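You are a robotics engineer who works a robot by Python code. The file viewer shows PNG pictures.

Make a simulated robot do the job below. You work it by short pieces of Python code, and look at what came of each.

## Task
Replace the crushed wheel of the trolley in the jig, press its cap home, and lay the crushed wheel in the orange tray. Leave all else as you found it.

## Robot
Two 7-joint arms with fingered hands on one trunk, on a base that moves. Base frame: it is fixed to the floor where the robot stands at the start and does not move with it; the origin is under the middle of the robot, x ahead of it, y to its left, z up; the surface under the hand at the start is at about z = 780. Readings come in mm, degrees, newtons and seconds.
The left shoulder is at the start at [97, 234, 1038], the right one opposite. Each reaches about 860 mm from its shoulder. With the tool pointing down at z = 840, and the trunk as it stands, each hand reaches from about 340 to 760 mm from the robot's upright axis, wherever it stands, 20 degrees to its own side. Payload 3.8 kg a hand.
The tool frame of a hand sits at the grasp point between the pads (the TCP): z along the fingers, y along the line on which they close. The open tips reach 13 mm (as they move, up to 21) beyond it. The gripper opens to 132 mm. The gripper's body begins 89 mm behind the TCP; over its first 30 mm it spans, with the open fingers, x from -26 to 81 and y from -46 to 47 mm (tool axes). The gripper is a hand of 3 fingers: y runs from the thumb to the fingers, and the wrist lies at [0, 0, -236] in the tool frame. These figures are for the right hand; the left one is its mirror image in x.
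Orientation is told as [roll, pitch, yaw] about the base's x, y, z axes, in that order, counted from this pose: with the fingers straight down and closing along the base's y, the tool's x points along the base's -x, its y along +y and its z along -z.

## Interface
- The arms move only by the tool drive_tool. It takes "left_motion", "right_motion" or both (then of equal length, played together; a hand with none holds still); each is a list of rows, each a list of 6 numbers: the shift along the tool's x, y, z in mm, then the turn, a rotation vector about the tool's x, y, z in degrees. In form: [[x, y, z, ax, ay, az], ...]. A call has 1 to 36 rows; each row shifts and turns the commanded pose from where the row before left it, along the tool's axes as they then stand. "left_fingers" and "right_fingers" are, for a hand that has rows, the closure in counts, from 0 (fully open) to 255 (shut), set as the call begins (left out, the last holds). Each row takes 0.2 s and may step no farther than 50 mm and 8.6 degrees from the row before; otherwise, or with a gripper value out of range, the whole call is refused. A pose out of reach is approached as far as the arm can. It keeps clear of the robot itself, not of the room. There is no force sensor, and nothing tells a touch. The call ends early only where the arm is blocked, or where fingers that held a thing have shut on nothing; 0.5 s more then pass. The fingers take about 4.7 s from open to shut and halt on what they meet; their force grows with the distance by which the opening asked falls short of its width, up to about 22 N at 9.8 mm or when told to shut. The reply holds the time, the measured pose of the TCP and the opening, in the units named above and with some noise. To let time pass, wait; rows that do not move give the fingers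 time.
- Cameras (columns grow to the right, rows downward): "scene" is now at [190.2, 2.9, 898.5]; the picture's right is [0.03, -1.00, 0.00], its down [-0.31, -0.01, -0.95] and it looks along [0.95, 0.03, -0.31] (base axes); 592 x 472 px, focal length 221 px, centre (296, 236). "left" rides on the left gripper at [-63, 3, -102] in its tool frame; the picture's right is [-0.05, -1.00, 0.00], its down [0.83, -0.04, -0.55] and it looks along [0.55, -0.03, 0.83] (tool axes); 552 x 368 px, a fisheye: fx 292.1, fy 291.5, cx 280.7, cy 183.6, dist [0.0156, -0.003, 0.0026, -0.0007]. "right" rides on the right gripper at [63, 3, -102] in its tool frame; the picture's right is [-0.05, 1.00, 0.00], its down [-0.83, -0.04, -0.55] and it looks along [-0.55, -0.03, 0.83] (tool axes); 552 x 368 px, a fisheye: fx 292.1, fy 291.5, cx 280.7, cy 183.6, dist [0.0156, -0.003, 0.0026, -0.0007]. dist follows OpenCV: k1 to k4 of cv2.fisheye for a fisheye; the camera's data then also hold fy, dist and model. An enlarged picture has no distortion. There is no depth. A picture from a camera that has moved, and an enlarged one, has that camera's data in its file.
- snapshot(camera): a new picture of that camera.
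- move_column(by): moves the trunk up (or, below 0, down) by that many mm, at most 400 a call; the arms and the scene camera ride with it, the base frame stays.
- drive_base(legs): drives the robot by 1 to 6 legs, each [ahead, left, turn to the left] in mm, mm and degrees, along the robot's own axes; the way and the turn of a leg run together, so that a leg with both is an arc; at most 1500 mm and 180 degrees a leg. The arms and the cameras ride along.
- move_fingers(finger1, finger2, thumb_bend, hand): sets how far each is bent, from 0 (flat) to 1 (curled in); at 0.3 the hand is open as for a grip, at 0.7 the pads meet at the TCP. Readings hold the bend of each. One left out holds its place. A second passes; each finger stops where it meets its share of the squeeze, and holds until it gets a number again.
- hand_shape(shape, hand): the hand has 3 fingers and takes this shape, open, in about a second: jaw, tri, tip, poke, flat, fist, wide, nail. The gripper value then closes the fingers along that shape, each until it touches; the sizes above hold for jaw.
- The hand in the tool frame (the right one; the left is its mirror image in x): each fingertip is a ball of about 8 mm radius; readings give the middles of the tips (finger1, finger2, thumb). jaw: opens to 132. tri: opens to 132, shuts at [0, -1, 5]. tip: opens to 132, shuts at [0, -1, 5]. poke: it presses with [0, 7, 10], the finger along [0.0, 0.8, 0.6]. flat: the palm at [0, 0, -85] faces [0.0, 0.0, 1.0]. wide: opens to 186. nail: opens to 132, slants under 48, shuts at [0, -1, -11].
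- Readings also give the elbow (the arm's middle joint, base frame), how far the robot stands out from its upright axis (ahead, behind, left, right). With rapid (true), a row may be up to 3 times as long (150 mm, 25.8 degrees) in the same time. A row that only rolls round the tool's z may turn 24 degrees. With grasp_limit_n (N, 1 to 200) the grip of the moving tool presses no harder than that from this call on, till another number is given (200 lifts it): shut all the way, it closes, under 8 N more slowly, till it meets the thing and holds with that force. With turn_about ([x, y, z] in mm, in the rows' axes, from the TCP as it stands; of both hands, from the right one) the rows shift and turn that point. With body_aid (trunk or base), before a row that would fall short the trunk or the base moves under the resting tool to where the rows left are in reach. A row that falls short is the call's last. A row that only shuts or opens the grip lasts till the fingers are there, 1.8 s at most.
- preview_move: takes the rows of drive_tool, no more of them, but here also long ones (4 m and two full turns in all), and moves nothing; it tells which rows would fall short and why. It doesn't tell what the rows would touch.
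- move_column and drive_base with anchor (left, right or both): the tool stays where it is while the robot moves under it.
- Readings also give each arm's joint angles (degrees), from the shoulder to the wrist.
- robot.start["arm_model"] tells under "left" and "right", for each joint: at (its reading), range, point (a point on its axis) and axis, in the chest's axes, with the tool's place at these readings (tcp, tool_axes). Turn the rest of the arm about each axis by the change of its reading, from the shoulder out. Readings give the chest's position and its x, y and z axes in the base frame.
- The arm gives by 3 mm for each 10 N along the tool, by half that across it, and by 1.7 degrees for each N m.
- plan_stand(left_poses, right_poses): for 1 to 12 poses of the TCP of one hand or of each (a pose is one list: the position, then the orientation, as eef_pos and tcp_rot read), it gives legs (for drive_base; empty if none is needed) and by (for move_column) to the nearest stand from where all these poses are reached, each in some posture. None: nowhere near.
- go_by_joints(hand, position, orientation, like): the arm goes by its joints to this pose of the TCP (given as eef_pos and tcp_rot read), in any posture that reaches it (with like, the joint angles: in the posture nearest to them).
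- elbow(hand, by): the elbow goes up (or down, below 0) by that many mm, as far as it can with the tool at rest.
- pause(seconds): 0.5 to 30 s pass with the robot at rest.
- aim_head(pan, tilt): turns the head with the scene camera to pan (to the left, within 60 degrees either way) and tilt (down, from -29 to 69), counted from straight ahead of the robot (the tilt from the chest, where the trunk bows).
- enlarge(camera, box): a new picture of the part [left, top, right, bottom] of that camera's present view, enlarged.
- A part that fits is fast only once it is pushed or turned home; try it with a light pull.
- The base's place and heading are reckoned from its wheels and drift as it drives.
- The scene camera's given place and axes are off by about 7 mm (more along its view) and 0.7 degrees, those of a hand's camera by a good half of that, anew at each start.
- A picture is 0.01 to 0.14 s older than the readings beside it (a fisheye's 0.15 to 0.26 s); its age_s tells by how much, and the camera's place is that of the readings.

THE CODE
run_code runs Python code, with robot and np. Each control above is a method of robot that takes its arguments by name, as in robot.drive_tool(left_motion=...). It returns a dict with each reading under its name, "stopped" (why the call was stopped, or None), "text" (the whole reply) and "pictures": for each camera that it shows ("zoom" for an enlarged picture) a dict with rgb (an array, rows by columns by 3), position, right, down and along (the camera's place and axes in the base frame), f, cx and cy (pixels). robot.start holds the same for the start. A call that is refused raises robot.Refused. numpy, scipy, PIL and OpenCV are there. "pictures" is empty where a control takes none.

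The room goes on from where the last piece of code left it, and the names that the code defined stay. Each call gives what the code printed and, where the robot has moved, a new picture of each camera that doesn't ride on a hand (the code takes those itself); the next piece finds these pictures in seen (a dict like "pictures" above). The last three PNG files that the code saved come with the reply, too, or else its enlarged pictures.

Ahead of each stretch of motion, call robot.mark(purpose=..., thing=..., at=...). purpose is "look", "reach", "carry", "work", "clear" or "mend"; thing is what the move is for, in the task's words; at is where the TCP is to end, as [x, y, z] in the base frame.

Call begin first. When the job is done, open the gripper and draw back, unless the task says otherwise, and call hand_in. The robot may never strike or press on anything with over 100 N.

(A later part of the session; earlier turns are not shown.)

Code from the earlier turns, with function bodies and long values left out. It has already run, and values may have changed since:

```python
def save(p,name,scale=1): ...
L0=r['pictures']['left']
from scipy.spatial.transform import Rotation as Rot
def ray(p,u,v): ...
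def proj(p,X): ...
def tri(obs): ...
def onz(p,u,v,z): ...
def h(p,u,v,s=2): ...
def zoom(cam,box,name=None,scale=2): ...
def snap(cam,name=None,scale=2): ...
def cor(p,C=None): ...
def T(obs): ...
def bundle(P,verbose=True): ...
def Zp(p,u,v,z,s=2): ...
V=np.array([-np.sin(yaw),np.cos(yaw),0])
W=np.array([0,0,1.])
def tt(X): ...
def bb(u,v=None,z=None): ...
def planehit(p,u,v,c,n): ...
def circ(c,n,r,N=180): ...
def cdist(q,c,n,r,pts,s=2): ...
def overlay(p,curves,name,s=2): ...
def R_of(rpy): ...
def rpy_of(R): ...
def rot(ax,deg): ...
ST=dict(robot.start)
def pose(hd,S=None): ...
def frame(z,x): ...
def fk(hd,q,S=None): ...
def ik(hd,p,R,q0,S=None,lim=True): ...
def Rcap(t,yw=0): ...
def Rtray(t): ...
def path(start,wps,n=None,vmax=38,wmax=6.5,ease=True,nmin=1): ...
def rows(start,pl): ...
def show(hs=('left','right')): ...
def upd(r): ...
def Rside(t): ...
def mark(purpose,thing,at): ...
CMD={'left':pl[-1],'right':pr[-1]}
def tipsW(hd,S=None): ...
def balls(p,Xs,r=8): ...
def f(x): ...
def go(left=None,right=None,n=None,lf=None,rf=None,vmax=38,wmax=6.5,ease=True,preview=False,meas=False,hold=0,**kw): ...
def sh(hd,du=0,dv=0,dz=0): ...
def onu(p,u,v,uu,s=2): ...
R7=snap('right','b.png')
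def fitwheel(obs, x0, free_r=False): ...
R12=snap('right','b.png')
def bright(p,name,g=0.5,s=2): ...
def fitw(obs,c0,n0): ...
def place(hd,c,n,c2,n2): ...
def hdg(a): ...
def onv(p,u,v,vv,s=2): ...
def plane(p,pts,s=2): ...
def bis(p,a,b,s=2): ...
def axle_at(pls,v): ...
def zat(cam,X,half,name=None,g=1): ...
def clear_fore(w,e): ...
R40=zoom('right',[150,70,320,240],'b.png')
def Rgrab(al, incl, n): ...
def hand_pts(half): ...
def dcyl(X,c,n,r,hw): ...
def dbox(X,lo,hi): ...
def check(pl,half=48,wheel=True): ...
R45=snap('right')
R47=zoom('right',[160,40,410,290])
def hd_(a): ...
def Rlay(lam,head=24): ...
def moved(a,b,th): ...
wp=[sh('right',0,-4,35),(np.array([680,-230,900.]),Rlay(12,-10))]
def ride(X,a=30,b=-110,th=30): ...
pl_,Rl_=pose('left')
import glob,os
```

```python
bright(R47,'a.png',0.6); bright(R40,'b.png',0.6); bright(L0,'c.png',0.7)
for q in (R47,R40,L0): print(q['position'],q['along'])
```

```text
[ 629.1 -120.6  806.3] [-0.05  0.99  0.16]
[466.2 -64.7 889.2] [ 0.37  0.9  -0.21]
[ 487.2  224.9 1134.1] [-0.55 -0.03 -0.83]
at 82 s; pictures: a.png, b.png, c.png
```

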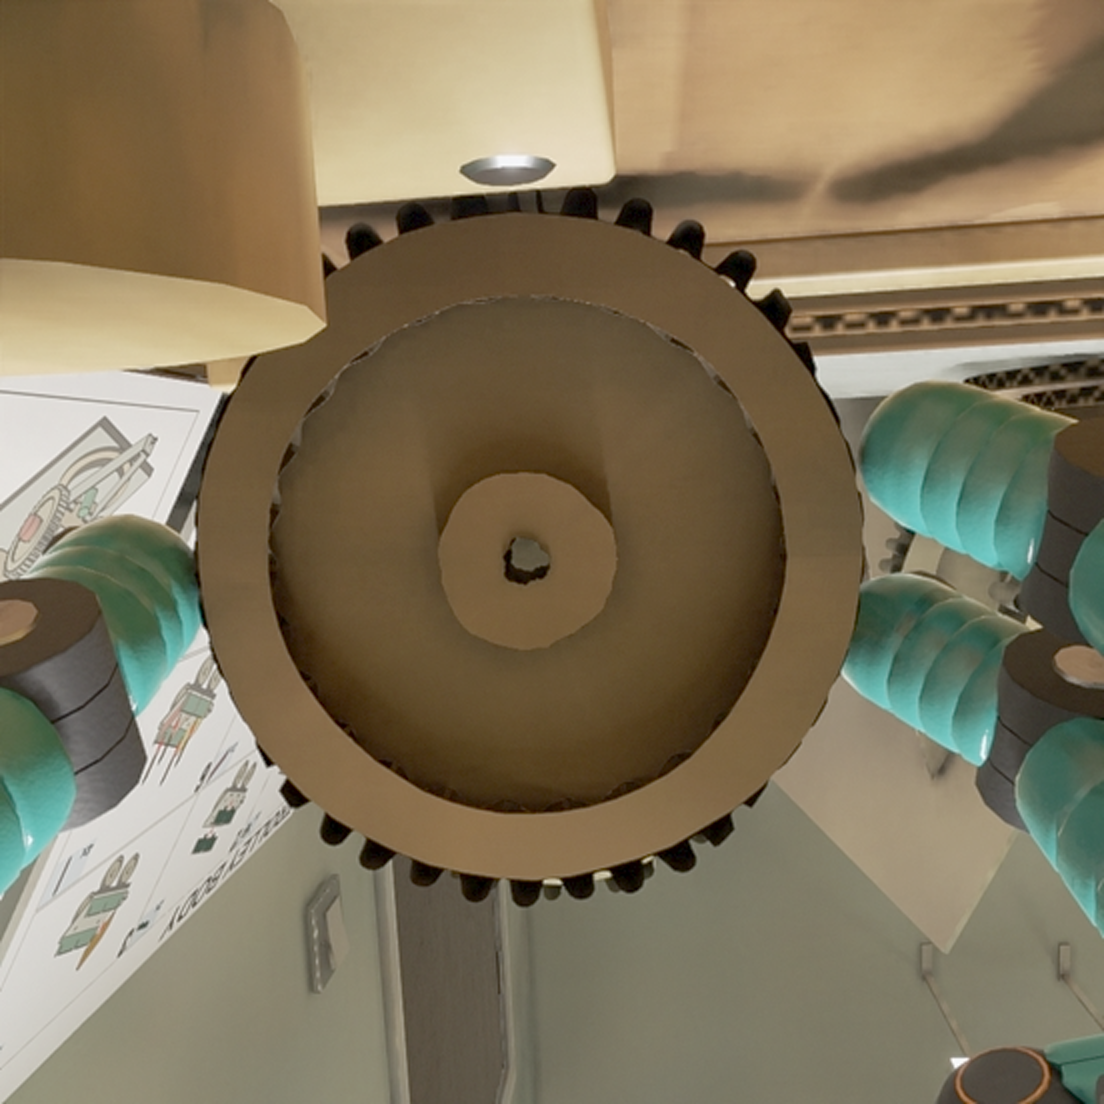

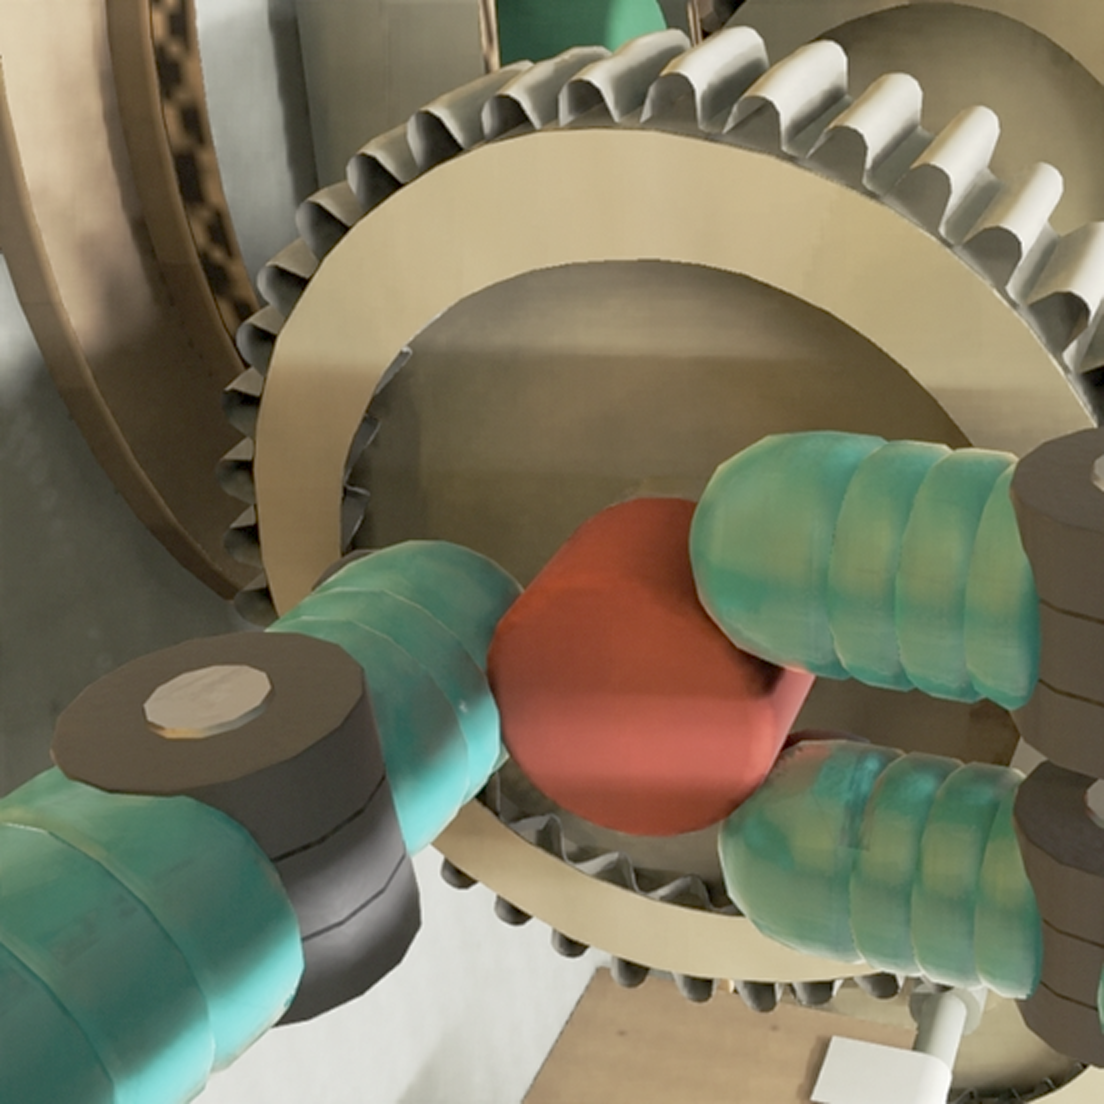

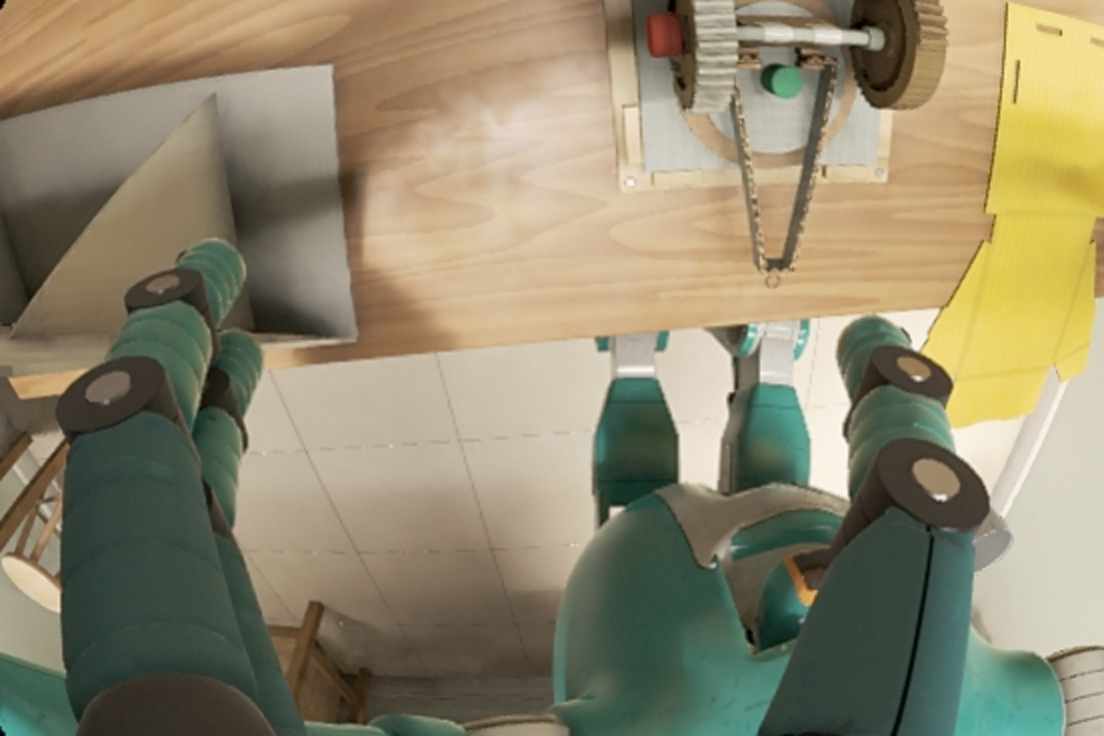

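```python
for z in (950,1000,1050,1100,1150,1200,1250): print(z, Zp(R47,948,955,z), Zp(R47,1015,835,z-60), Zp(R47,775,780,z-100))
print(Zp(L0,333,66,784),Zp(L0,357,340,784),Zp(L0,215,93,784),Zp(L0,255,335,784))
for z in (850,900,950,1000): print(z,Zp(L0,12,337,z))
for k in 'R1 R4 R5 R7 R9 R12 R16 R20 R25 R28 R33 R41 R42 R45 R46'.split():
    q=globals()[k]; print(k,q['position'],q['along'],q['rgb'].shape)
for s_ in np.linspace(0,1,6): print(ride(ST['left_elbow'],1.2+29*s_*s_,-2-108*s_,30*s_))
```

```text
950 [505.   165.95 950.  ] [522.21  94.08 890.  ] [594.71   9.11 850.  ]
1000 [ 460.22  269.6  1000.  ] [454.29 231.01 940.  ] [550.1  177.62 900.  ]
1050 [ 415.43  373.25 1050.  ] [386.36 367.93 990.  ] [505.5  346.12 950.  ]
1100 [ 370.65  476.9  1100.  ] [ 318.43  504.86 1040.  ] [ 460.9   514.63 1000.  ]
1150 [ 325.87  580.55 1150.  ] [ 250.5   641.79 1090.  ] [ 416.3   683.14 1050.  ]
1200 [ 281.09  684.2  1200.  ] [ 182.57  778.71 1140.  ] [ 371.7   851.64 1100.  ]
1250 [ 236.3   787.85 1250.  ] [ 114.64  915.64 1190.  ] [ 327.09 1020.15 1150.  ]
[460.34 354.43 784.  ] [268.97 356.13 784.  ] [450.76 438.62 784.  ] [270.09 440.   784.  ]
850 [302.75 641.39 850.  ]
900 [335.26 566.71 900.  ]
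950 [367.77 492.03 950.  ]
1000 [ 400.27  417.35 1000.  ]
R1 [ 464.6 -103.   917.5] [ 0.43  0.81 -0.39] (368, 552, 3)
R4 [459.1 -60.  897.8] [ 0.42  0.87 -0.27] (552, 552, 3)
R5 [459.  -58.9 896.2] [ 0.42  0.87 -0.27] (552, 552, 3)
R7 [459.1 -58.9 896.1] [ 0.42  0.87 -0.26] (368, 552, 3)
R9 [459.4 -68.6 893.2] [ 0.42  0.87 -0.26] (552, 552, 3)
R12 [ 472.  -142.4  922.1] [ 0.42  0.87 -0.26] (368, 552, 3)
R16 [ 472.  -142.4  922.1] [ 0.42  0.87 -0.26] (552, 552, 3)
R20 [ 471.9 -142.3  922.2] [ 0.42  0.87 -0.26] (552, 552, 3)
R25 [ 474.9 -168.4  927.3] [ 0.42  0.87 -0.26] (552, 552, 3)
R28 [460.7 -75.9 894.9] [ 0.42  0.87 -0.26] (552, 552, 3)
R33 [467.1 -63.  889.9] [ 0.37  0.9  -0.22] (552, 552, 3)
R41 [465.7 -66.9 888. ] [ 0.37  0.9  -0.21] (552, 552, 3)
R42 [466.1 -66.9 889.6] [ 0.37  0.9  -0.22] (552, 552, 3)
R45 [ 631.  -150.5  817.8] [-0.05  0.99  0.17] (368, 552, 3)
R46 [ 629.7 -122.1  806.8] [-0.04  0.99  0.17] (368, 552, 3)
[ 374.8  357.9 1147.8]
[ 336.29  373.38 1147.8 ]
[ 296.45  384.51 1147.8 ]
[ 255.74  390.93 1147.8 ]
[ 214.68  392.34 1147.8 ]
[ 173.8   388.48 1147.8 ]
at 82 s; pictures: none, as the robot has not moved
```

```python
def rot180(p,name,g=0.6):
    bright(p,name,g)
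bright(R12,'a.png',0.6); bright(R45,'b.png',0.6); bright(R7,'c.png',0.6)
for k in 'L1 L4 L5 L7 L9 L12 L13 L14 L15 L16 L17 L20 L21 L22 L23 L24 L25 L26 L28 L33 L35 L39 L42 L43'.split():
    q=globals()[k]; print(k,q['position'],q['along'],q['rgb'].shape)
```

```text
L1 [ 488.9  119.2 1035.8] [ 0.12 -0.55 -0.83] (368, 552, 3)
L4 [ 489.2  118.9 1036.3] [ 0.12 -0.54 -0.83] (552, 552, 3)
L5 [ 489.1  119.  1036.3] [ 0.12 -0.54 -0.83] (552, 552, 3)
L7 [487.8 117.6 954.8] [ 0.12 -0.54 -0.83] (368, 552, 3)
L9 [490.  118.6 954.3] [ 0.12 -0.55 -0.83] (552, 552, 3)
L12 [612.9  52.6 931.5] [-0.13 -0.54 -0.83] (368, 552, 3)
L13 [612.9  52.6 931.5] [-0.13 -0.54 -0.83] (368, 552, 3)
L14 [612.9  52.6 931.5] [-0.13 -0.54 -0.83] (552, 552, 3)
L15 [612.8  52.6 931.5] [-0.12 -0.54 -0.83] (552, 552, 3)
L16 [650.7  21.8 939.3] [-0.5  -0.22 -0.83] (552, 552, 3)
L17 [650.4 -15.1 936.6] [-0.48  0.05 -0.87] (552, 552, 3)
L20 [658.6 348.8 994.5] [-0.54 -0.12 -0.83] (552, 552, 3)
L21 [658.  351.3 957.6] [-0.54 -0.12 -0.83] (552, 552, 3)
L22 [658.  351.1 957.6] [-0.54 -0.12 -0.83] (552, 552, 3)
L23 [567.7  32.  975.1] [-0.55 -0.08 -0.83] (552, 552, 3)
L24 [567.7  32.  975.1] [-0.55 -0.08 -0.83] (552, 552, 3)
L25 [567.   34.3 975.3] [-0.55 -0.08 -0.83] (552, 552, 3)
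L26 [567.   46.8 977.1] [-0.55 -0.08 -0.83] (552, 552, 3)
L28 [ 528.7   91.8 1065.4] [-0.54 -0.12 -0.83] (552, 552, 3)
L33 [ 528.7   91.6 1065.4] [-0.54 -0.12 -0.83] (552, 552, 3)
L35 [ 528.7   91.9 1065.4] [-0.54 -0.12 -0.83] (552, 552, 3)
L39 [ 528.3   91.2 1066.5] [-0.54 -0.12 -0.83] (552, 552, 3)
L42 [ 528.2   91.2 1066.5] [-0.54 -0.12 -0.83] (368, 552, 3)
L43 [ 528.2   91.2 1066.5] [-0.54 -0.12 -0.83] (552, 552, 3)
at 82 s; pictures: a.png, b.png, c.png
```

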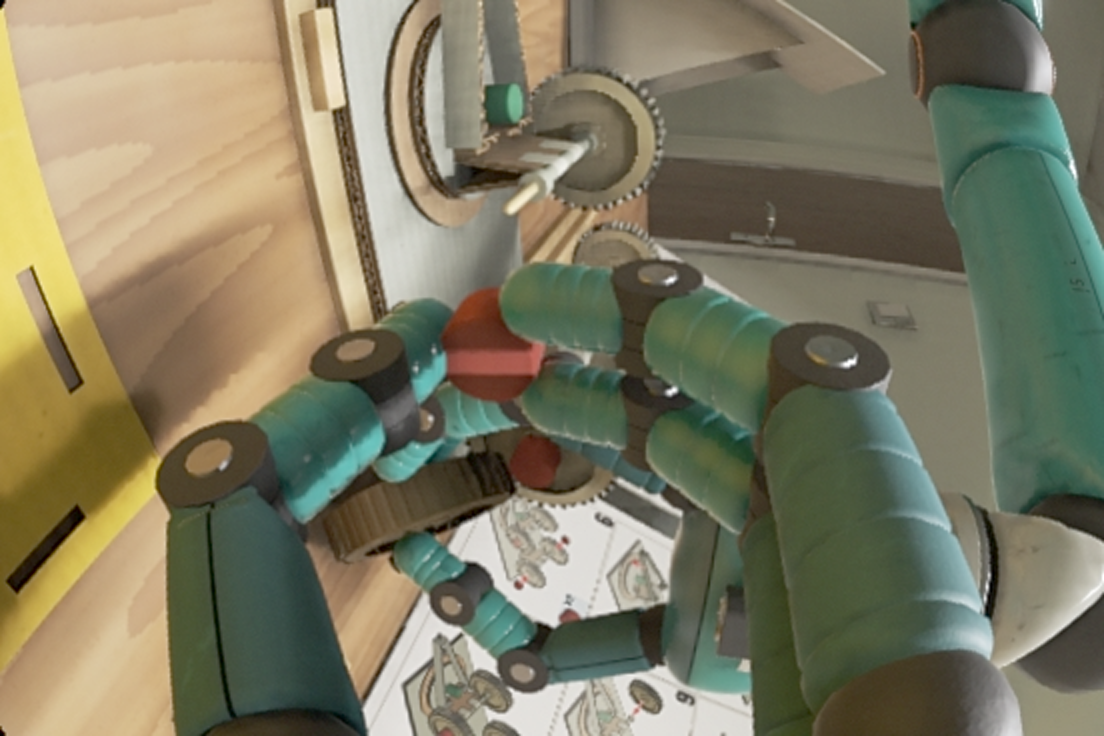

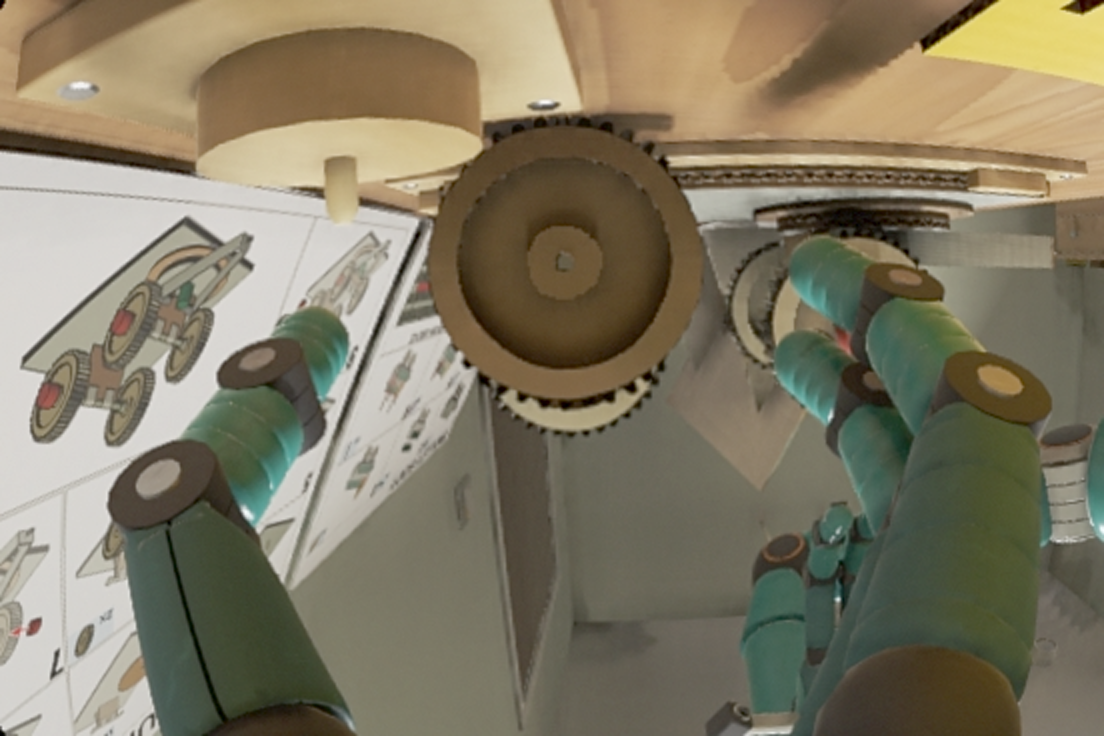

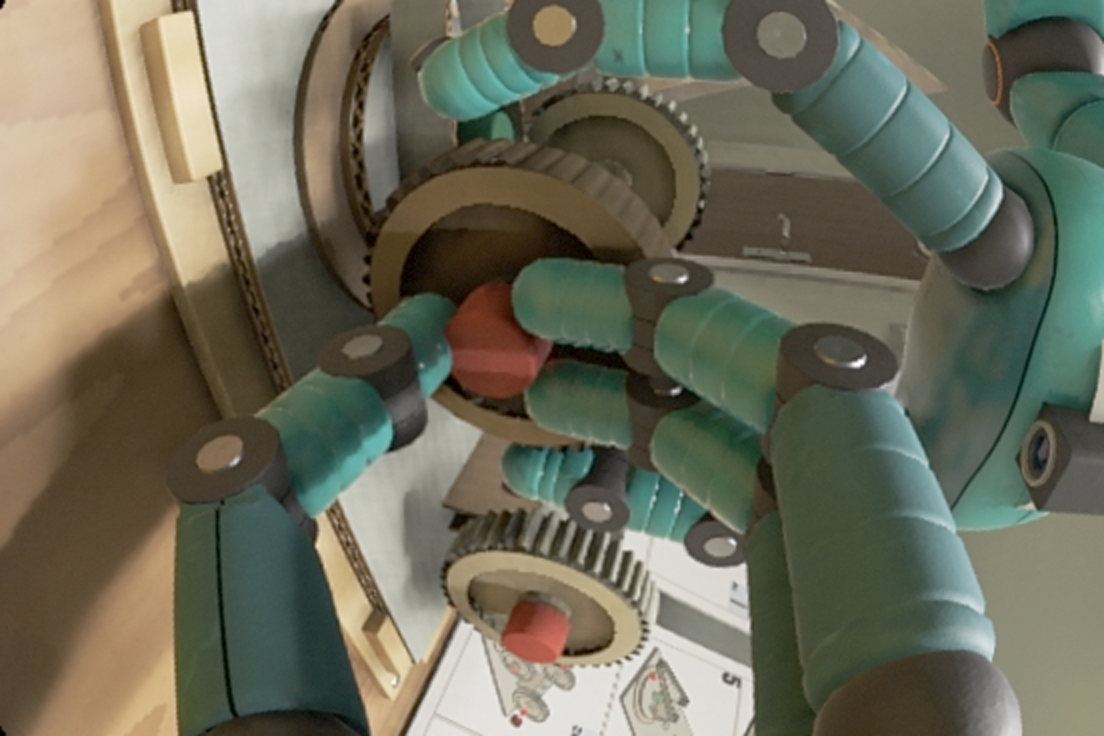

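```python
print(T([h(R12,885,72),h(R45,760,490),h(R7,945,88),h(R47,948,955)]))
print(T([h(R12,820,94),h(R45,666,398)]))
print(T([h(R12,805,42),h(R45,758,413)]))
for z in (850,900,950,1000,1050): print(z,Zp(R45,803,418,z),Zp(R12,790,0,z))
```

```text
(array([ 418.46,  364.52, 1042.  ]), array([0.89, 3.68, 0.5 , 3.65]))
(array([ 411.63,  831.83, 1044.68]), array([3.45, 3.45]))
(array([386.58, 456.89, 982.9 ]), array([0.38, 0.38]))
850 [582.6  -53.98 850.  ] [  687.57 -1114.69   850.  ]
900 [493.74 124.68 900.  ] [ 542.5  -448.97  900.  ]
950 [404.89 303.34 950.  ] [397.44 216.74 950.  ]
1000 [ 316.03  482.   1000.  ] [ 252.37  882.46 1000.  ]
1050 [ 227.18  660.67 1050.  ] [ 107.31 1548.18 1050.  ]
at 82 s; pictures: none, as the robot has not moved
```

```python
mark('carry','crushed wheel',[865,-372,806])
r=upd(robot.drive_base(legs=[[0.5,-115,30]],anchor='right'))
print(r['text'][:600])
CMD['right']=pose('right'); CMD['left']=pose('left'); show()
p=snap('right','r2.png'); l=snap('left','l2.png')
```

```text
t: 86.8
left_eef_pos: [395.1, 192.2, 963.9]
left_tcp_rot: [0.2, -0.1, 39.8]
left_grip_width: 39.4
left_shape: jaw
left_bend: [0.58, 0.59, 0.58]
left_fingertips: [[-12.4, 26.4, 4.9], [11.6, 26.8, 5.0], [-0.1, -28.5, 3.2]]
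left_joint angles: [133.6, 58.2, -73.5, 103.4, -68.9, 97.7, -3.5]
left_elbow: [172.3, 389.8, 1149.1]
right_eef_pos: [680.7, -227.7, 900.2]
right_tcp_rot: [0.2, 12.2, 170.2]
right_grip_width: 71.2
right_shape: jaw
right_bend: [0.5, 0.5, 0.48]
right_fingertips: [[12.0, 41.7, 4.8], [-11.8, 40.4, 4.6], [0.4, -46.7, 3.7]]
right_joint angles: [166.9, 100.0, -135.2, 106.9, -83.1, 79.
t 86.8 stopped None chest [74.5, -85.9, 1030.6] base [32.5, -111.7, 30.3]
left T [421.19 125.09 963.9 ] rpy [0.2, -0.1, 39.8] w 39.4 bend [0.58, 0.59, 0.58] 
  tips [[-12.4, 26.4, 4.9], [11.6, 26.8, 5.0], [-0.1, -28.5, 3.2]] 
  tipsT [[418.5, 154.2, 959.1], [397.6, 142.4, 959.0], [435.7, 100.6, 960.6]] 
  q [133.6, 58.2, -73.5, 103.4, -68.9, 97.7, -3.5] elbowT [ 233.65  356.42 1149.1 ]
right T [ 634.37 -335.82  900.2 ] rpy [0.2, 12.2, 170.2] w 71.2 bend [0.5, 0.5, 0.48] 
  tips [[12.0, 41.7, 4.8], [-11.8, 40.4, 4.6], [0.4, -46.7, 3.7]] 
  tipsT [[632.7, -379.4, 898.2], [611.1, -370.5, 893.3], [650.9, -292.1, 896.5]] 
  q [166.9, 100.0, -135.2, 106.9, -83.1, 79.1, -18.4] elbowT [ 377.53 -528.66 1159.6 ]
at 87 s; pictures: scene, r2.png, l2.png
```

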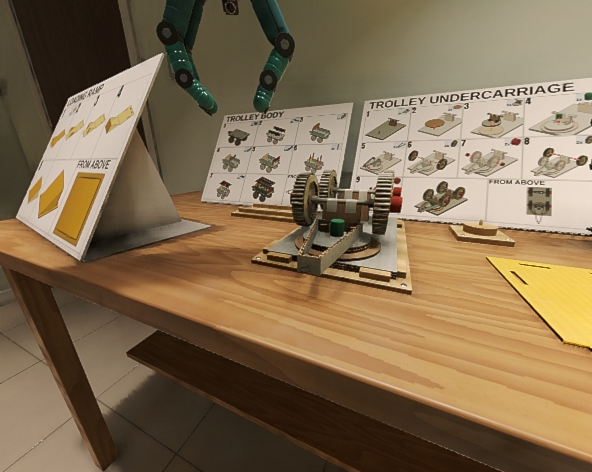

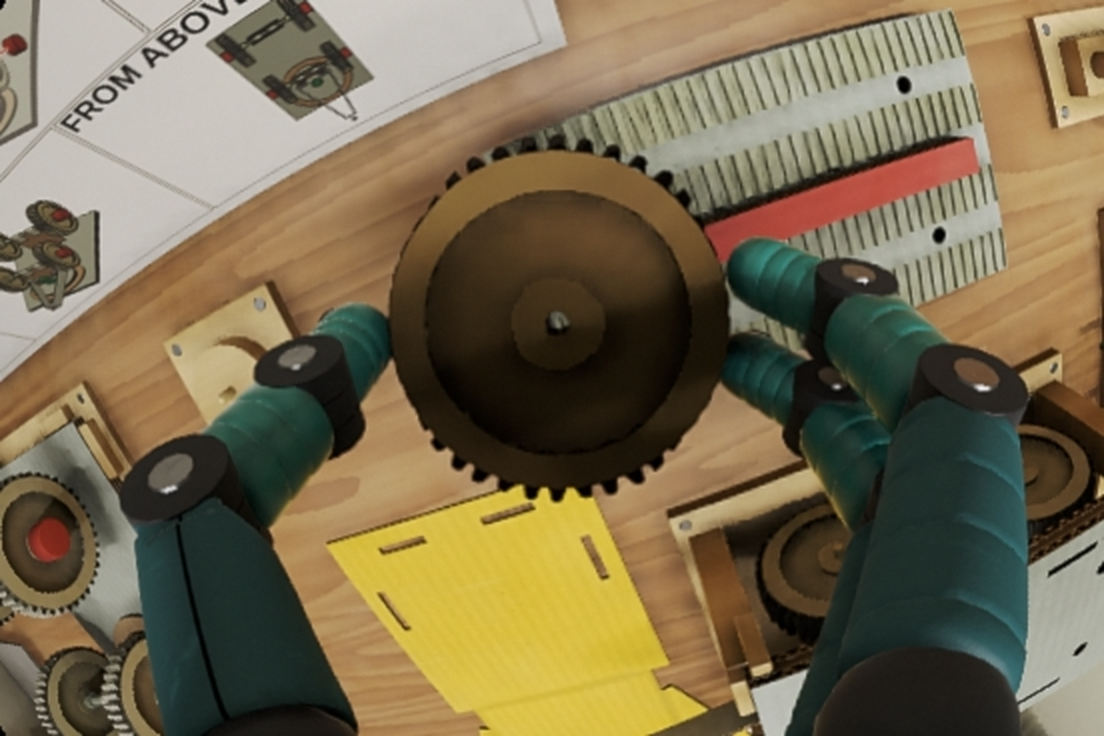

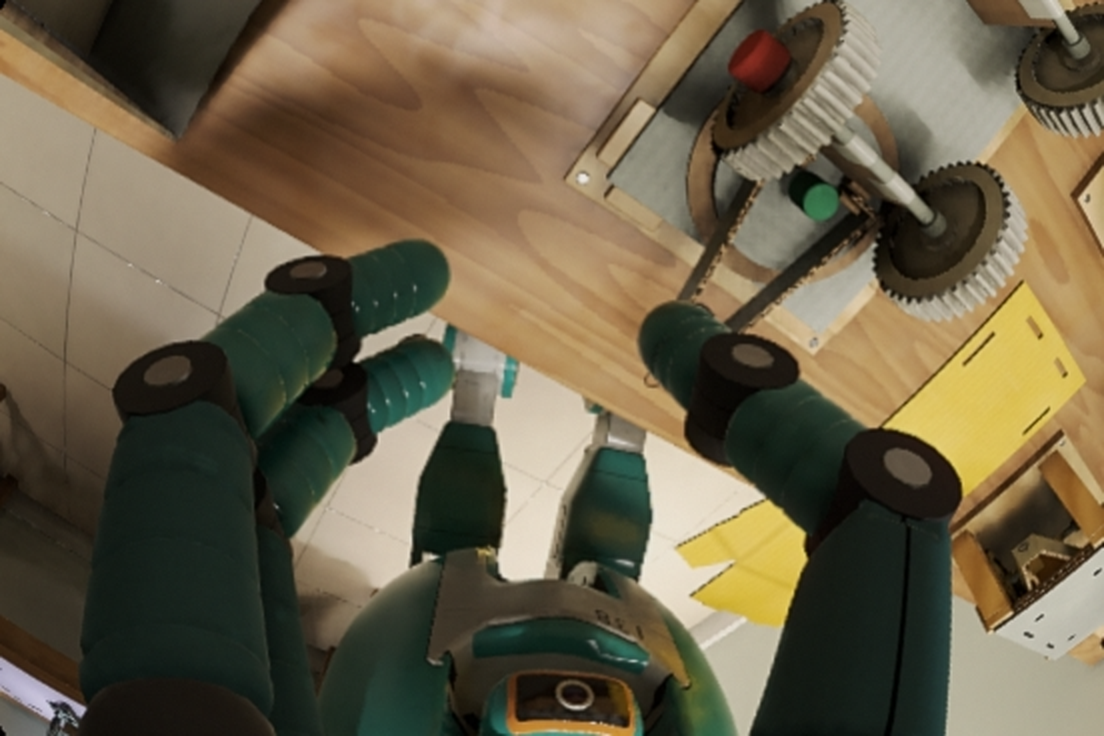

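```python
R49=p
print(Zp(R49,328,542,784), Zp(R49,684,524,790), Zp(R49,258,303,790), Zp(R49,175,350,790))
print(Zp(L0,1008,3,784), bb(638,-174,797))
w2=[(np.array([800,-335,885.]),Rlay(12,12)),(np.array([865,-372,850.]),Rlay(12))]
go(right=w2+[(np.array([865,-372,805.]),Rlay(12))],n=16,preview=True)
H=hand_pts(48)
A=np.array([762,-242,785.]);B=np.array([913,-217,1049.])
q=np.array(ST['right_joint angles'])
for pp,RR in path(CMD['right'],w2,14,38,6.5,True):
    X=pp+H[:,:3]@RR.T; d=[]
    for s_ in np.linspace(0,1,30):
        for y_ in np.linspace(0,200,20):
            d.append((np.linalg.norm(X-(A+(B-A)*s_+V*y_),axis=1)-H[:,3]).min())
    q,e,pts=ik('right',pp,RR,q)
    print(pp.round(0),round(min(d)),round((X[:,2]-H[:,3]).min()),round(e,1),q.round(0),pts[3].round(0))
```

```text
[558.88 -69.19 784.  ] [ 539.36 -252.78  790.  ] [689.9  -90.27 790.  ] [680.77 -33.64 790.  ]
[557.66 -69.48 784.  ] [657.85 -67.46 797.  ]
16 every row is in reach
right fingertips at the last pose, as now bent (base frame): [[894.0, -406.0, 803.0], [872.0, -414.0, 798.0], [847.0, -329.0, 802.0]]
[ 683. -231.  900.] 96 884 0.0 [ 167.  100. -135.  107.  -83.   79.  -19.] [ 459. -463. 1158.]
[ 691. -239.  900.] 92 884 0.0 [ 167.  101. -135.  105.  -83.   79.  -23.] [ 458. -466. 1155.]
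[ 704. -253.  899.] 84 883 0.0 [ 167.  102. -136.  102.  -83.   78.  -29.] [ 456. -470. 1151.]
[ 720. -269.  898.] 75 882 0.0 [ 166.  103. -136.   98.  -83.   78.  -37.] [ 455. -473. 1147.]
[ 737. -285.  896.] 64 880 0.0 [ 165.  103. -137.   94.  -81.   76.  -45.] [ 455. -473. 1146.]
[ 753. -299.  894.] 53 878 0.0 [ 164.  102. -138.   89.  -79.   74.  -53.] [ 458. -470. 1147.]
[ 770. -313.  891.] 44 875 0.0 [ 162.  101. -139.   83.  -76.   72.  -61.] [ 462. -465. 1149.]
[ 787. -326.  888.] 41 871 0.0 [ 160.   99. -140.   78.  -72.   70.  -69.] [ 468. -456. 1152.]
[ 804. -338.  884.] 42 868 0.0 [ 157.   96. -141.   71.  -66.   68.  -78.] [ 476. -444. 1154.]
[ 821. -349.  877.] 44 861 0.0 [ 152.   93. -142.   64.  -59.   66.  -88.] [ 486. -429. 1154.]
[ 839. -359.  867.] 47 851 0.0 [ 146.   89. -144.   56.  -50.   65.  -99.] [ 500. -410. 1148.]
[ 853. -366.  858.] 51 841 0.0 [ 140.   85. -144.   48.  -41.   65. -108.] [ 513. -392. 1138.]
[ 862. -371.  852.] 55 836 0.0 [ 136.   82. -145.   42.  -35.   66. -113.] [ 522. -380. 1127.]
[ 865. -372.  850.] 57 834 0.0 [ 134.   82. -145.   40.  -33.   67. -115.] [ 525. -375. 1123.]
at 87 s; pictures: scene
```

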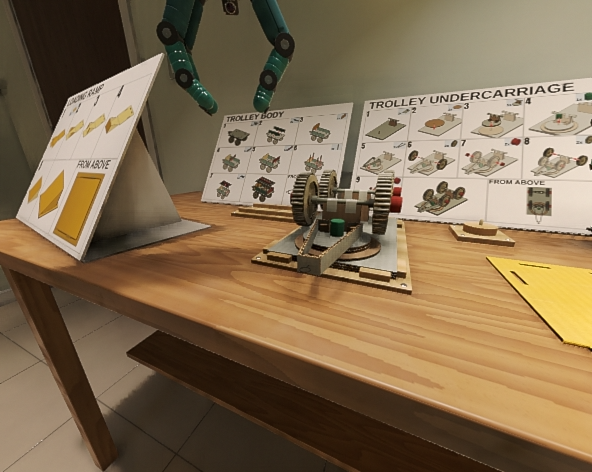

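```python
mark('carry','crushed wheel',[865,-372,806])
w2=[(np.array([797,-337,885.]),Rlay(12,12)),(np.array([865,-372,850.]),Rlay(12))]
r=go(right=w2,n=15)
R50=snap('right'); bright(R50,'a.png',0.7)
```

```text
right err [-0.08 -2.93 -0.2 ] [ 0.19  0.05 -0.16]
t 90.1 stopped None chest [73.3, -86.4, 1030.6] base [32.5, -111.7, 30.3]
right T [ 792.55 -511.21  849.8 ] rpy [-0.2, 12.0, -156.2] w 71.2 bend [0.5, 0.5, 0.48] 
  tips [[12.0, 41.7, 4.8], [-11.8, 40.4, 4.6], [0.4, -46.7, 3.7]] 
  tipsT [[815.3, -548.4, 847.5], [792.4, -552.9, 842.7], [782.0, -465.7, 846.4]] 
  q [121.8, 86.1, -113.8, 39.7, -54.5, 71.8, -109.7] elbowT [ 447.25 -474.22 1102.3 ]
at 90 s; pictures: scene, a.png
```

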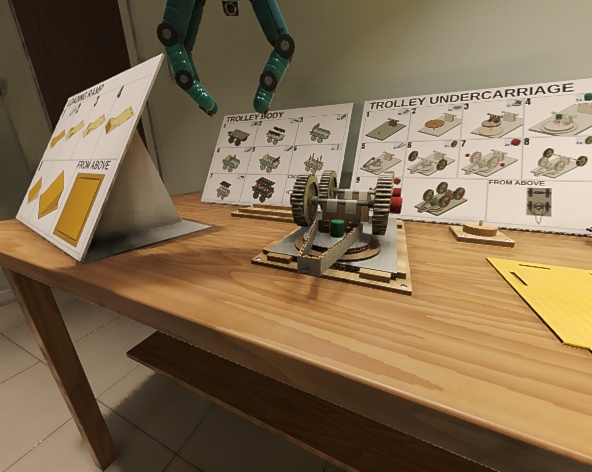

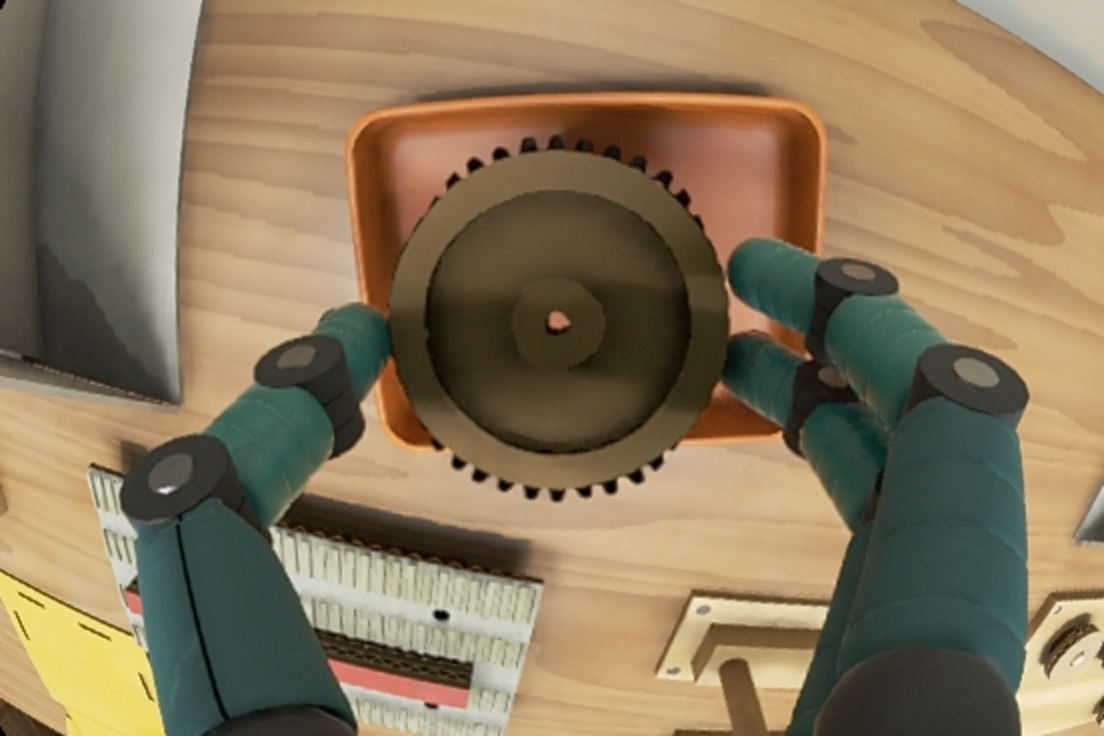

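```python
e1=hd_(24); e2=np.cross(W,e1)
pr,Rr=pose('right')
def loc(X): X=np.array(X)-pr; return np.array([X@e1,X@e2,X[2]+pr[2]]).round(1)
for z in (806,810.4,815):
    print(z)
    for nm,pts in dict(far=[(420,100),(600,90),(760,96)],left=[(346,160),(356,280),(378,400)],right=[(827,145),(824,230)],near=[(425,452),(690,446),(770,440)]).items():
        print('  ',nm,[loc(Zp(R50,*a,z)).tolist() for a in pts])
R51=zoom('right',[150,20,450,260]); bright(R51,'a.png',0.7); print(R51['rgb'].shape)
```

```text
806
   far [[53.6, 38.5, 806.0], [52.4, -9.9, 806.0], [50.8, -53.6, 806.0]]
   left [[39.6, 61.5, 806.0], [4.6, 63.0, 806.0], [-33.8, 62.4, 806.0]]
   right [[37.9, -73.6, 806.0], [13.2, -73.3, 806.0]]
   near [[-52.6, 49.9, 806.0], [-54.1, -34.3, 806.0], [-53.8, -60.8, 806.0]]
810.4
   far [[53.1, 37.4, 810.4], [51.9, -9.6, 810.4], [50.4, -52.2, 810.4]]
   left [[39.5, 59.8, 810.4], [5.5, 61.2, 810.4], [-31.8, 60.6, 810.4]]
   right [[37.8, -71.7, 810.4], [13.8, -71.3, 810.4]]
   near [[-50.1, 48.5, 810.4], [-51.6, -33.4, 810.4], [-51.3, -59.2, 810.4]]
815
   far [[52.6, 36.2, 815.0], [51.4, -9.4, 815.0], [50.0, -50.7, 815.0]]
   left [[39.4, 58.0, 815.0], [6.4, 59.4, 815.0], [-29.8, 58.8, 815.0]]
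   right [[37.7, -69.6, 815.0], [14.5, -69.2, 815.0]]
   near [[-47.6, 47.0, 815.0], [-49.0, -32.5, 815.0], [-48.7, -57.5, 815.0]]
(552, 552, 3)
at 90 s; pictures: a.png
```

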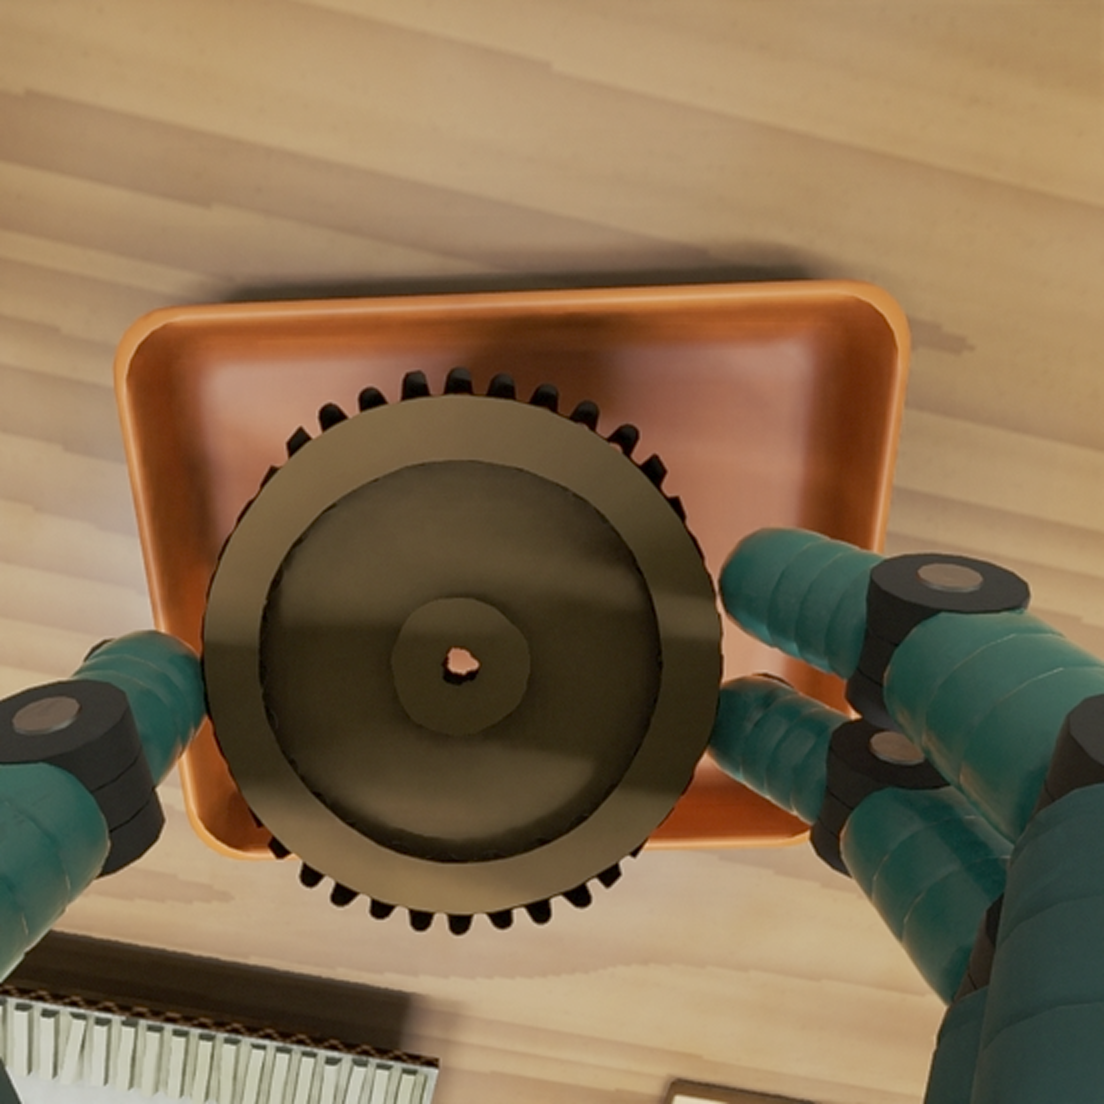

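```python
n0=-Rlay(24)[:,2]*0+rot(e2,0)@W
cW,nW=fitw([(R51,8.75,35.2,[(460,394),(203,650),(722,650),(460,915),(277,470),(645,838)]),(R51,8.75,27.1,[(460,460),(260,660),(660,660),(460,861)])],tt(pr)+[0,0,-5],tt(W+0.2*e1))
print('wheel loc',loc(cW),nW@e1,nW@e2,'tool',Rr.T@(cW-pr))
low=cW[2]-38.5*np.sqrt(1-nW[2]**2)-8.75*nW[2]; print('low edge below TCP',pr[2]-low)
# knuckle discs in the tool frame
def ontool(pic,u,v,x):
    a=np.array(Zp(pic,u,v,900)); b=np.array(Zp(pic,u,v,800)); a=Rr.T@(a-pr); b=Rr.T@(b-pr); s_=(x-a[0])/(b[0]-a[0]); return (a+s_*(b-a)).round(1)
for x in (8,9,10):
    print(x,'thumb',ontool(R50,298,356,x),ontool(R50,255,372,x),'f1',ontool(R50,857,272,12+x),ontool(R50,898,285,12+x),'f2',ontool(R50,828,378,-12+x))
print('inner',[loc(Zp(R51,*a,810.4)).tolist() for a in [(128,400),(150,560),(896,370),(882,500),(500,308),(740,838)]])
print('floor',[loc(Zp(R51,*a,784.5)).tolist() for a in [(185,400),(205,520),(845,380),(835,490),(500,325),(750,780)]])
```

```text
centre [ 791.83 -508.28  844.84] n [0.182, 0.084, 0.98] res 1.6
wheel loc [  0.    3.  844.8] 0.19740347079839657 0.03526651613542856 tool [-1.   -2.99  4.87]
low edge below TCP 21.25679820046571
8 thumb [  8.  -51.1 -19.5] [  8.  -58.4 -24.4] f1 [ 20.   50.1 -19.5] [ 20.   55.8 -24.7] f2 [ -4.   50.  -16.9]
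9 thumb [  9.  -50.1 -21.2] [  9.  -57.2 -26. ] f1 [ 21.   48.9 -21.7] [ 21.   54.4 -26.8] f2 [ -3.   49.2 -18.3]
10 thumb [ 10.  -49.1 -22.9] [ 10.  -56.1 -27.6] f1 [ 22.   47.6 -23.9] [ 22.   53.  -28.9] f2 [ -2.   48.5 -19.7]
inner [[38.6, 58.0, 810.4], [11.7, 59.3, 810.4], [36.1, -69.8, 810.4], [15.3, -69.9, 810.4], [49.0, -5.2, 810.4], [-49.7, -49.4, 810.4]]
floor [[38.4, 56.7, 784.5], [15.2, 56.6, 784.5], [34.9, -71.6, 784.5], [14.4, -71.7, 784.5], [48.3, -5.7, 784.5], [-49.1, -58.7, 784.5]]
at 90 s; pictures: none, as the robot has not moved
```

```python
tg=pr-7.3*e2+1.5*V-0.3*e1; tg[2]=804.5
mark('carry','crushed wheel',tg)
mid=tg+[0,0,24]
r=go(right=[(mid,Rlay(14.5,23.2)),(tg,Rlay(15,23))],n=9)
R52=snap('right'); bright(R52,'a.png',0.7)
R53=zoom('right',[130,20,450,300]); bright(R53,'b.png',0.7)
```

```text
right err [ 0.18  0.18 -0.1 ] [0.07 0.12 0.23]
t 92.4 stopped None chest [73.1, -86.5, 1030.6] base [32.5, -111.7, 30.3]
right T [ 794.28 -516.66  804.4 ] rpy [-0.1, 14.9, -156.8] w 71.3 bend [0.5, 0.5, 0.48] 
  tips [[12.0, 41.7, 4.8], [-11.8, 40.4, 4.6], [0.4, -46.7, 3.7]] 
  tipsT [[816.7, -554.1, 802.8], [794.0, -558.3, 796.9], [784.4, -471.0, 801.0]] 
  q [115.1, 87.5, -112.4, 43.9, -51.8, 62.7, -109.4] elbowT [ 444.18 -490.33 1080.9 ]
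at 92 s; pictures: scene, a.png, b.png
```

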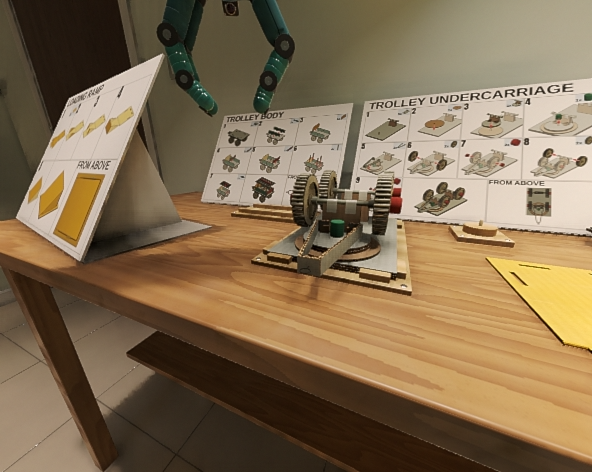

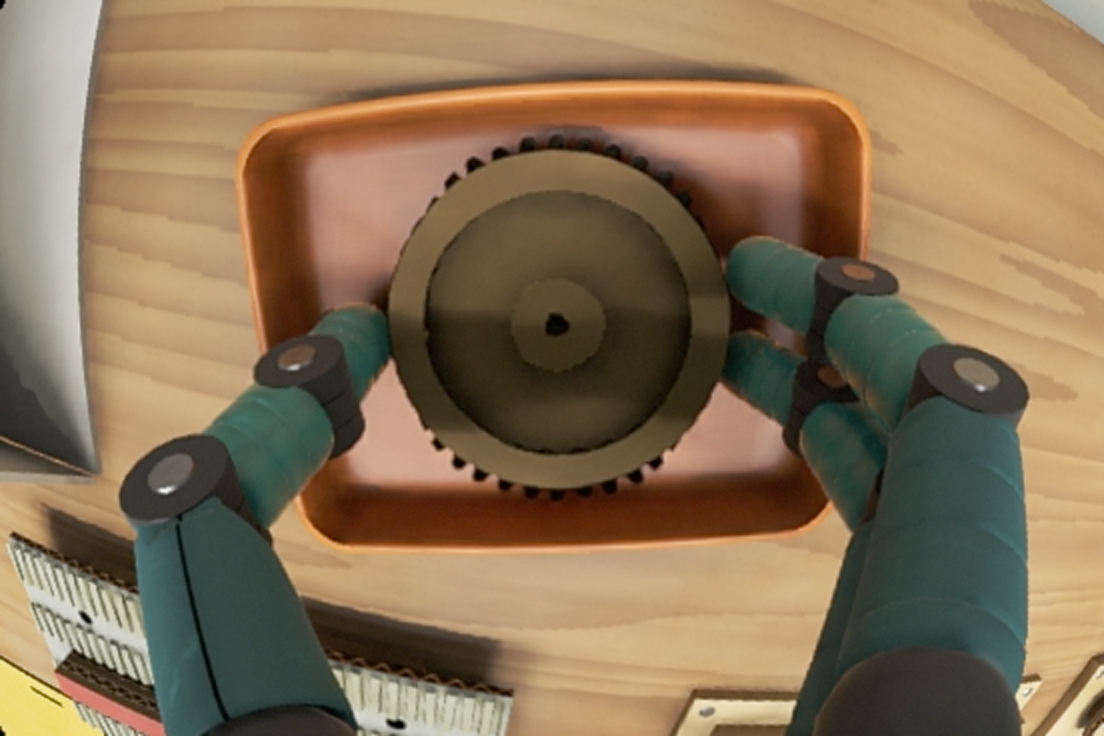

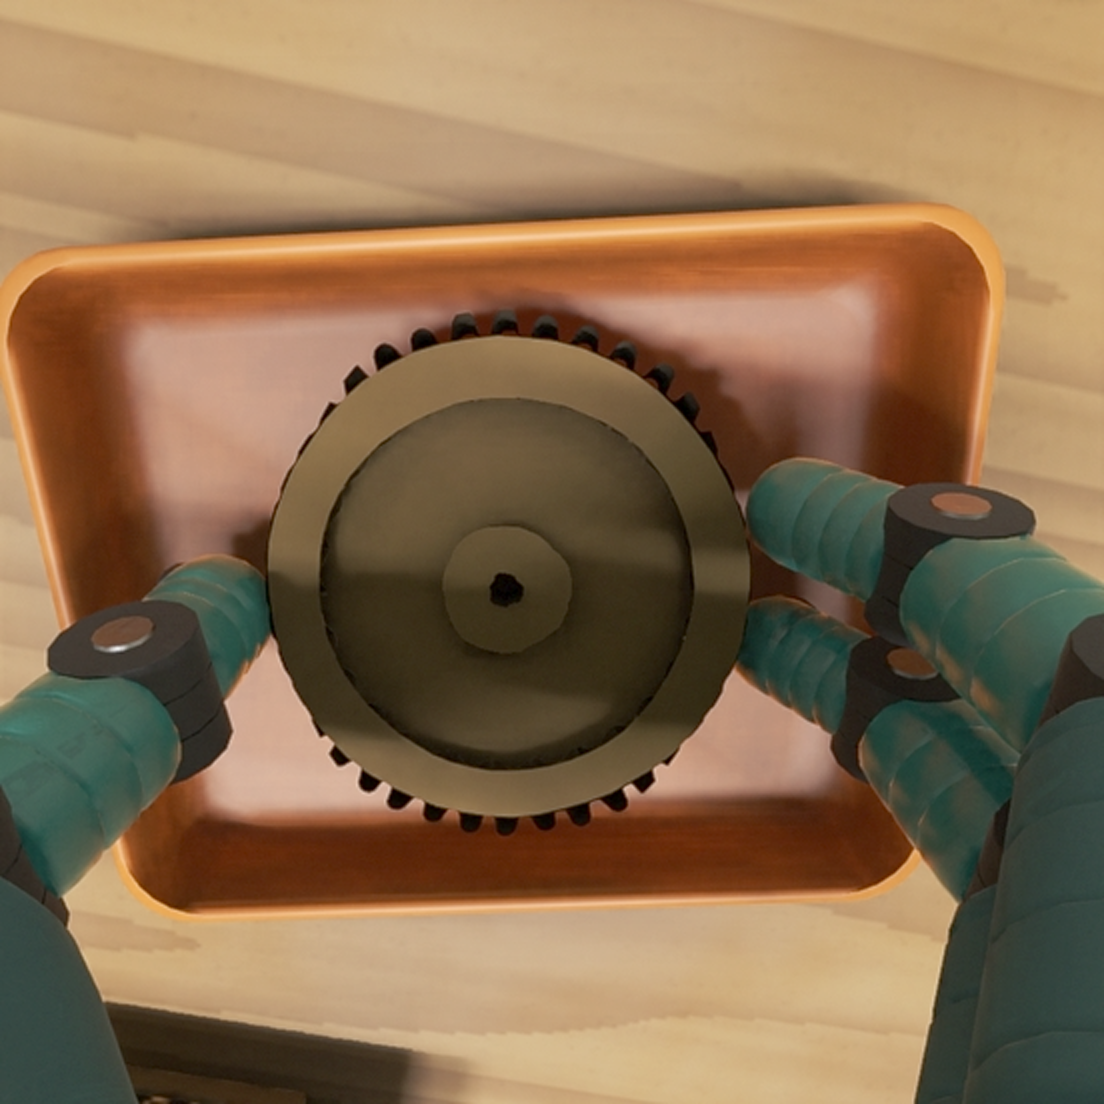

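```python
pr,Rr=pose('right')
print([loc(Zp(R52,*a,810.4)).tolist() for a in [(237,180),(258,340),(871,150),(600,80),(560,550)]])
mark('clear','crushed wheel',[835,-395,930])
r=go(right=[(CMD['right'][0]+[0,0,-1.0],CMD['right'][1])],n=3,rf=100,hold=1)
R54=zoom('right',[130,20,450,300]); bright(R54,'b.png',0.7)
```

```text
[[39.9, 65.9, 810.4], [4.6, 66.8, 810.4], [36.7, -65.3, 810.4], [50.1, -10.5, 810.4], [-50.6, 3.9, 810.4]]
right err [-1.15 -0.51  0.8 ] [0.05 0.22 0.23]
t 93.9 stopped None chest [73.2, -86.5, 1030.6] base [32.5, -111.7, 30.3]
right T [ 792.95 -517.36  804.3 ] rpy [-0.1, 14.8, -156.8] w 78.6 bend [0.46, 0.46, 0.46] 
  tips [[12.0, 47.7, 5.1], [-12.2, 47.8, 4.8], [0.5, -49.3, 4.6]] 
  tipsT [[816.9, -560.6, 802.4], [794.1, -566.3, 796.5], [782.8, -469.1, 800.1]] 
  q [115.2, 87.8, -112.5, 44.3, -52.0, 62.7, -109.3] elbowT [ 445.64 -486.42 1087.2 ]
at 94 s; pictures: scene, b.png
```

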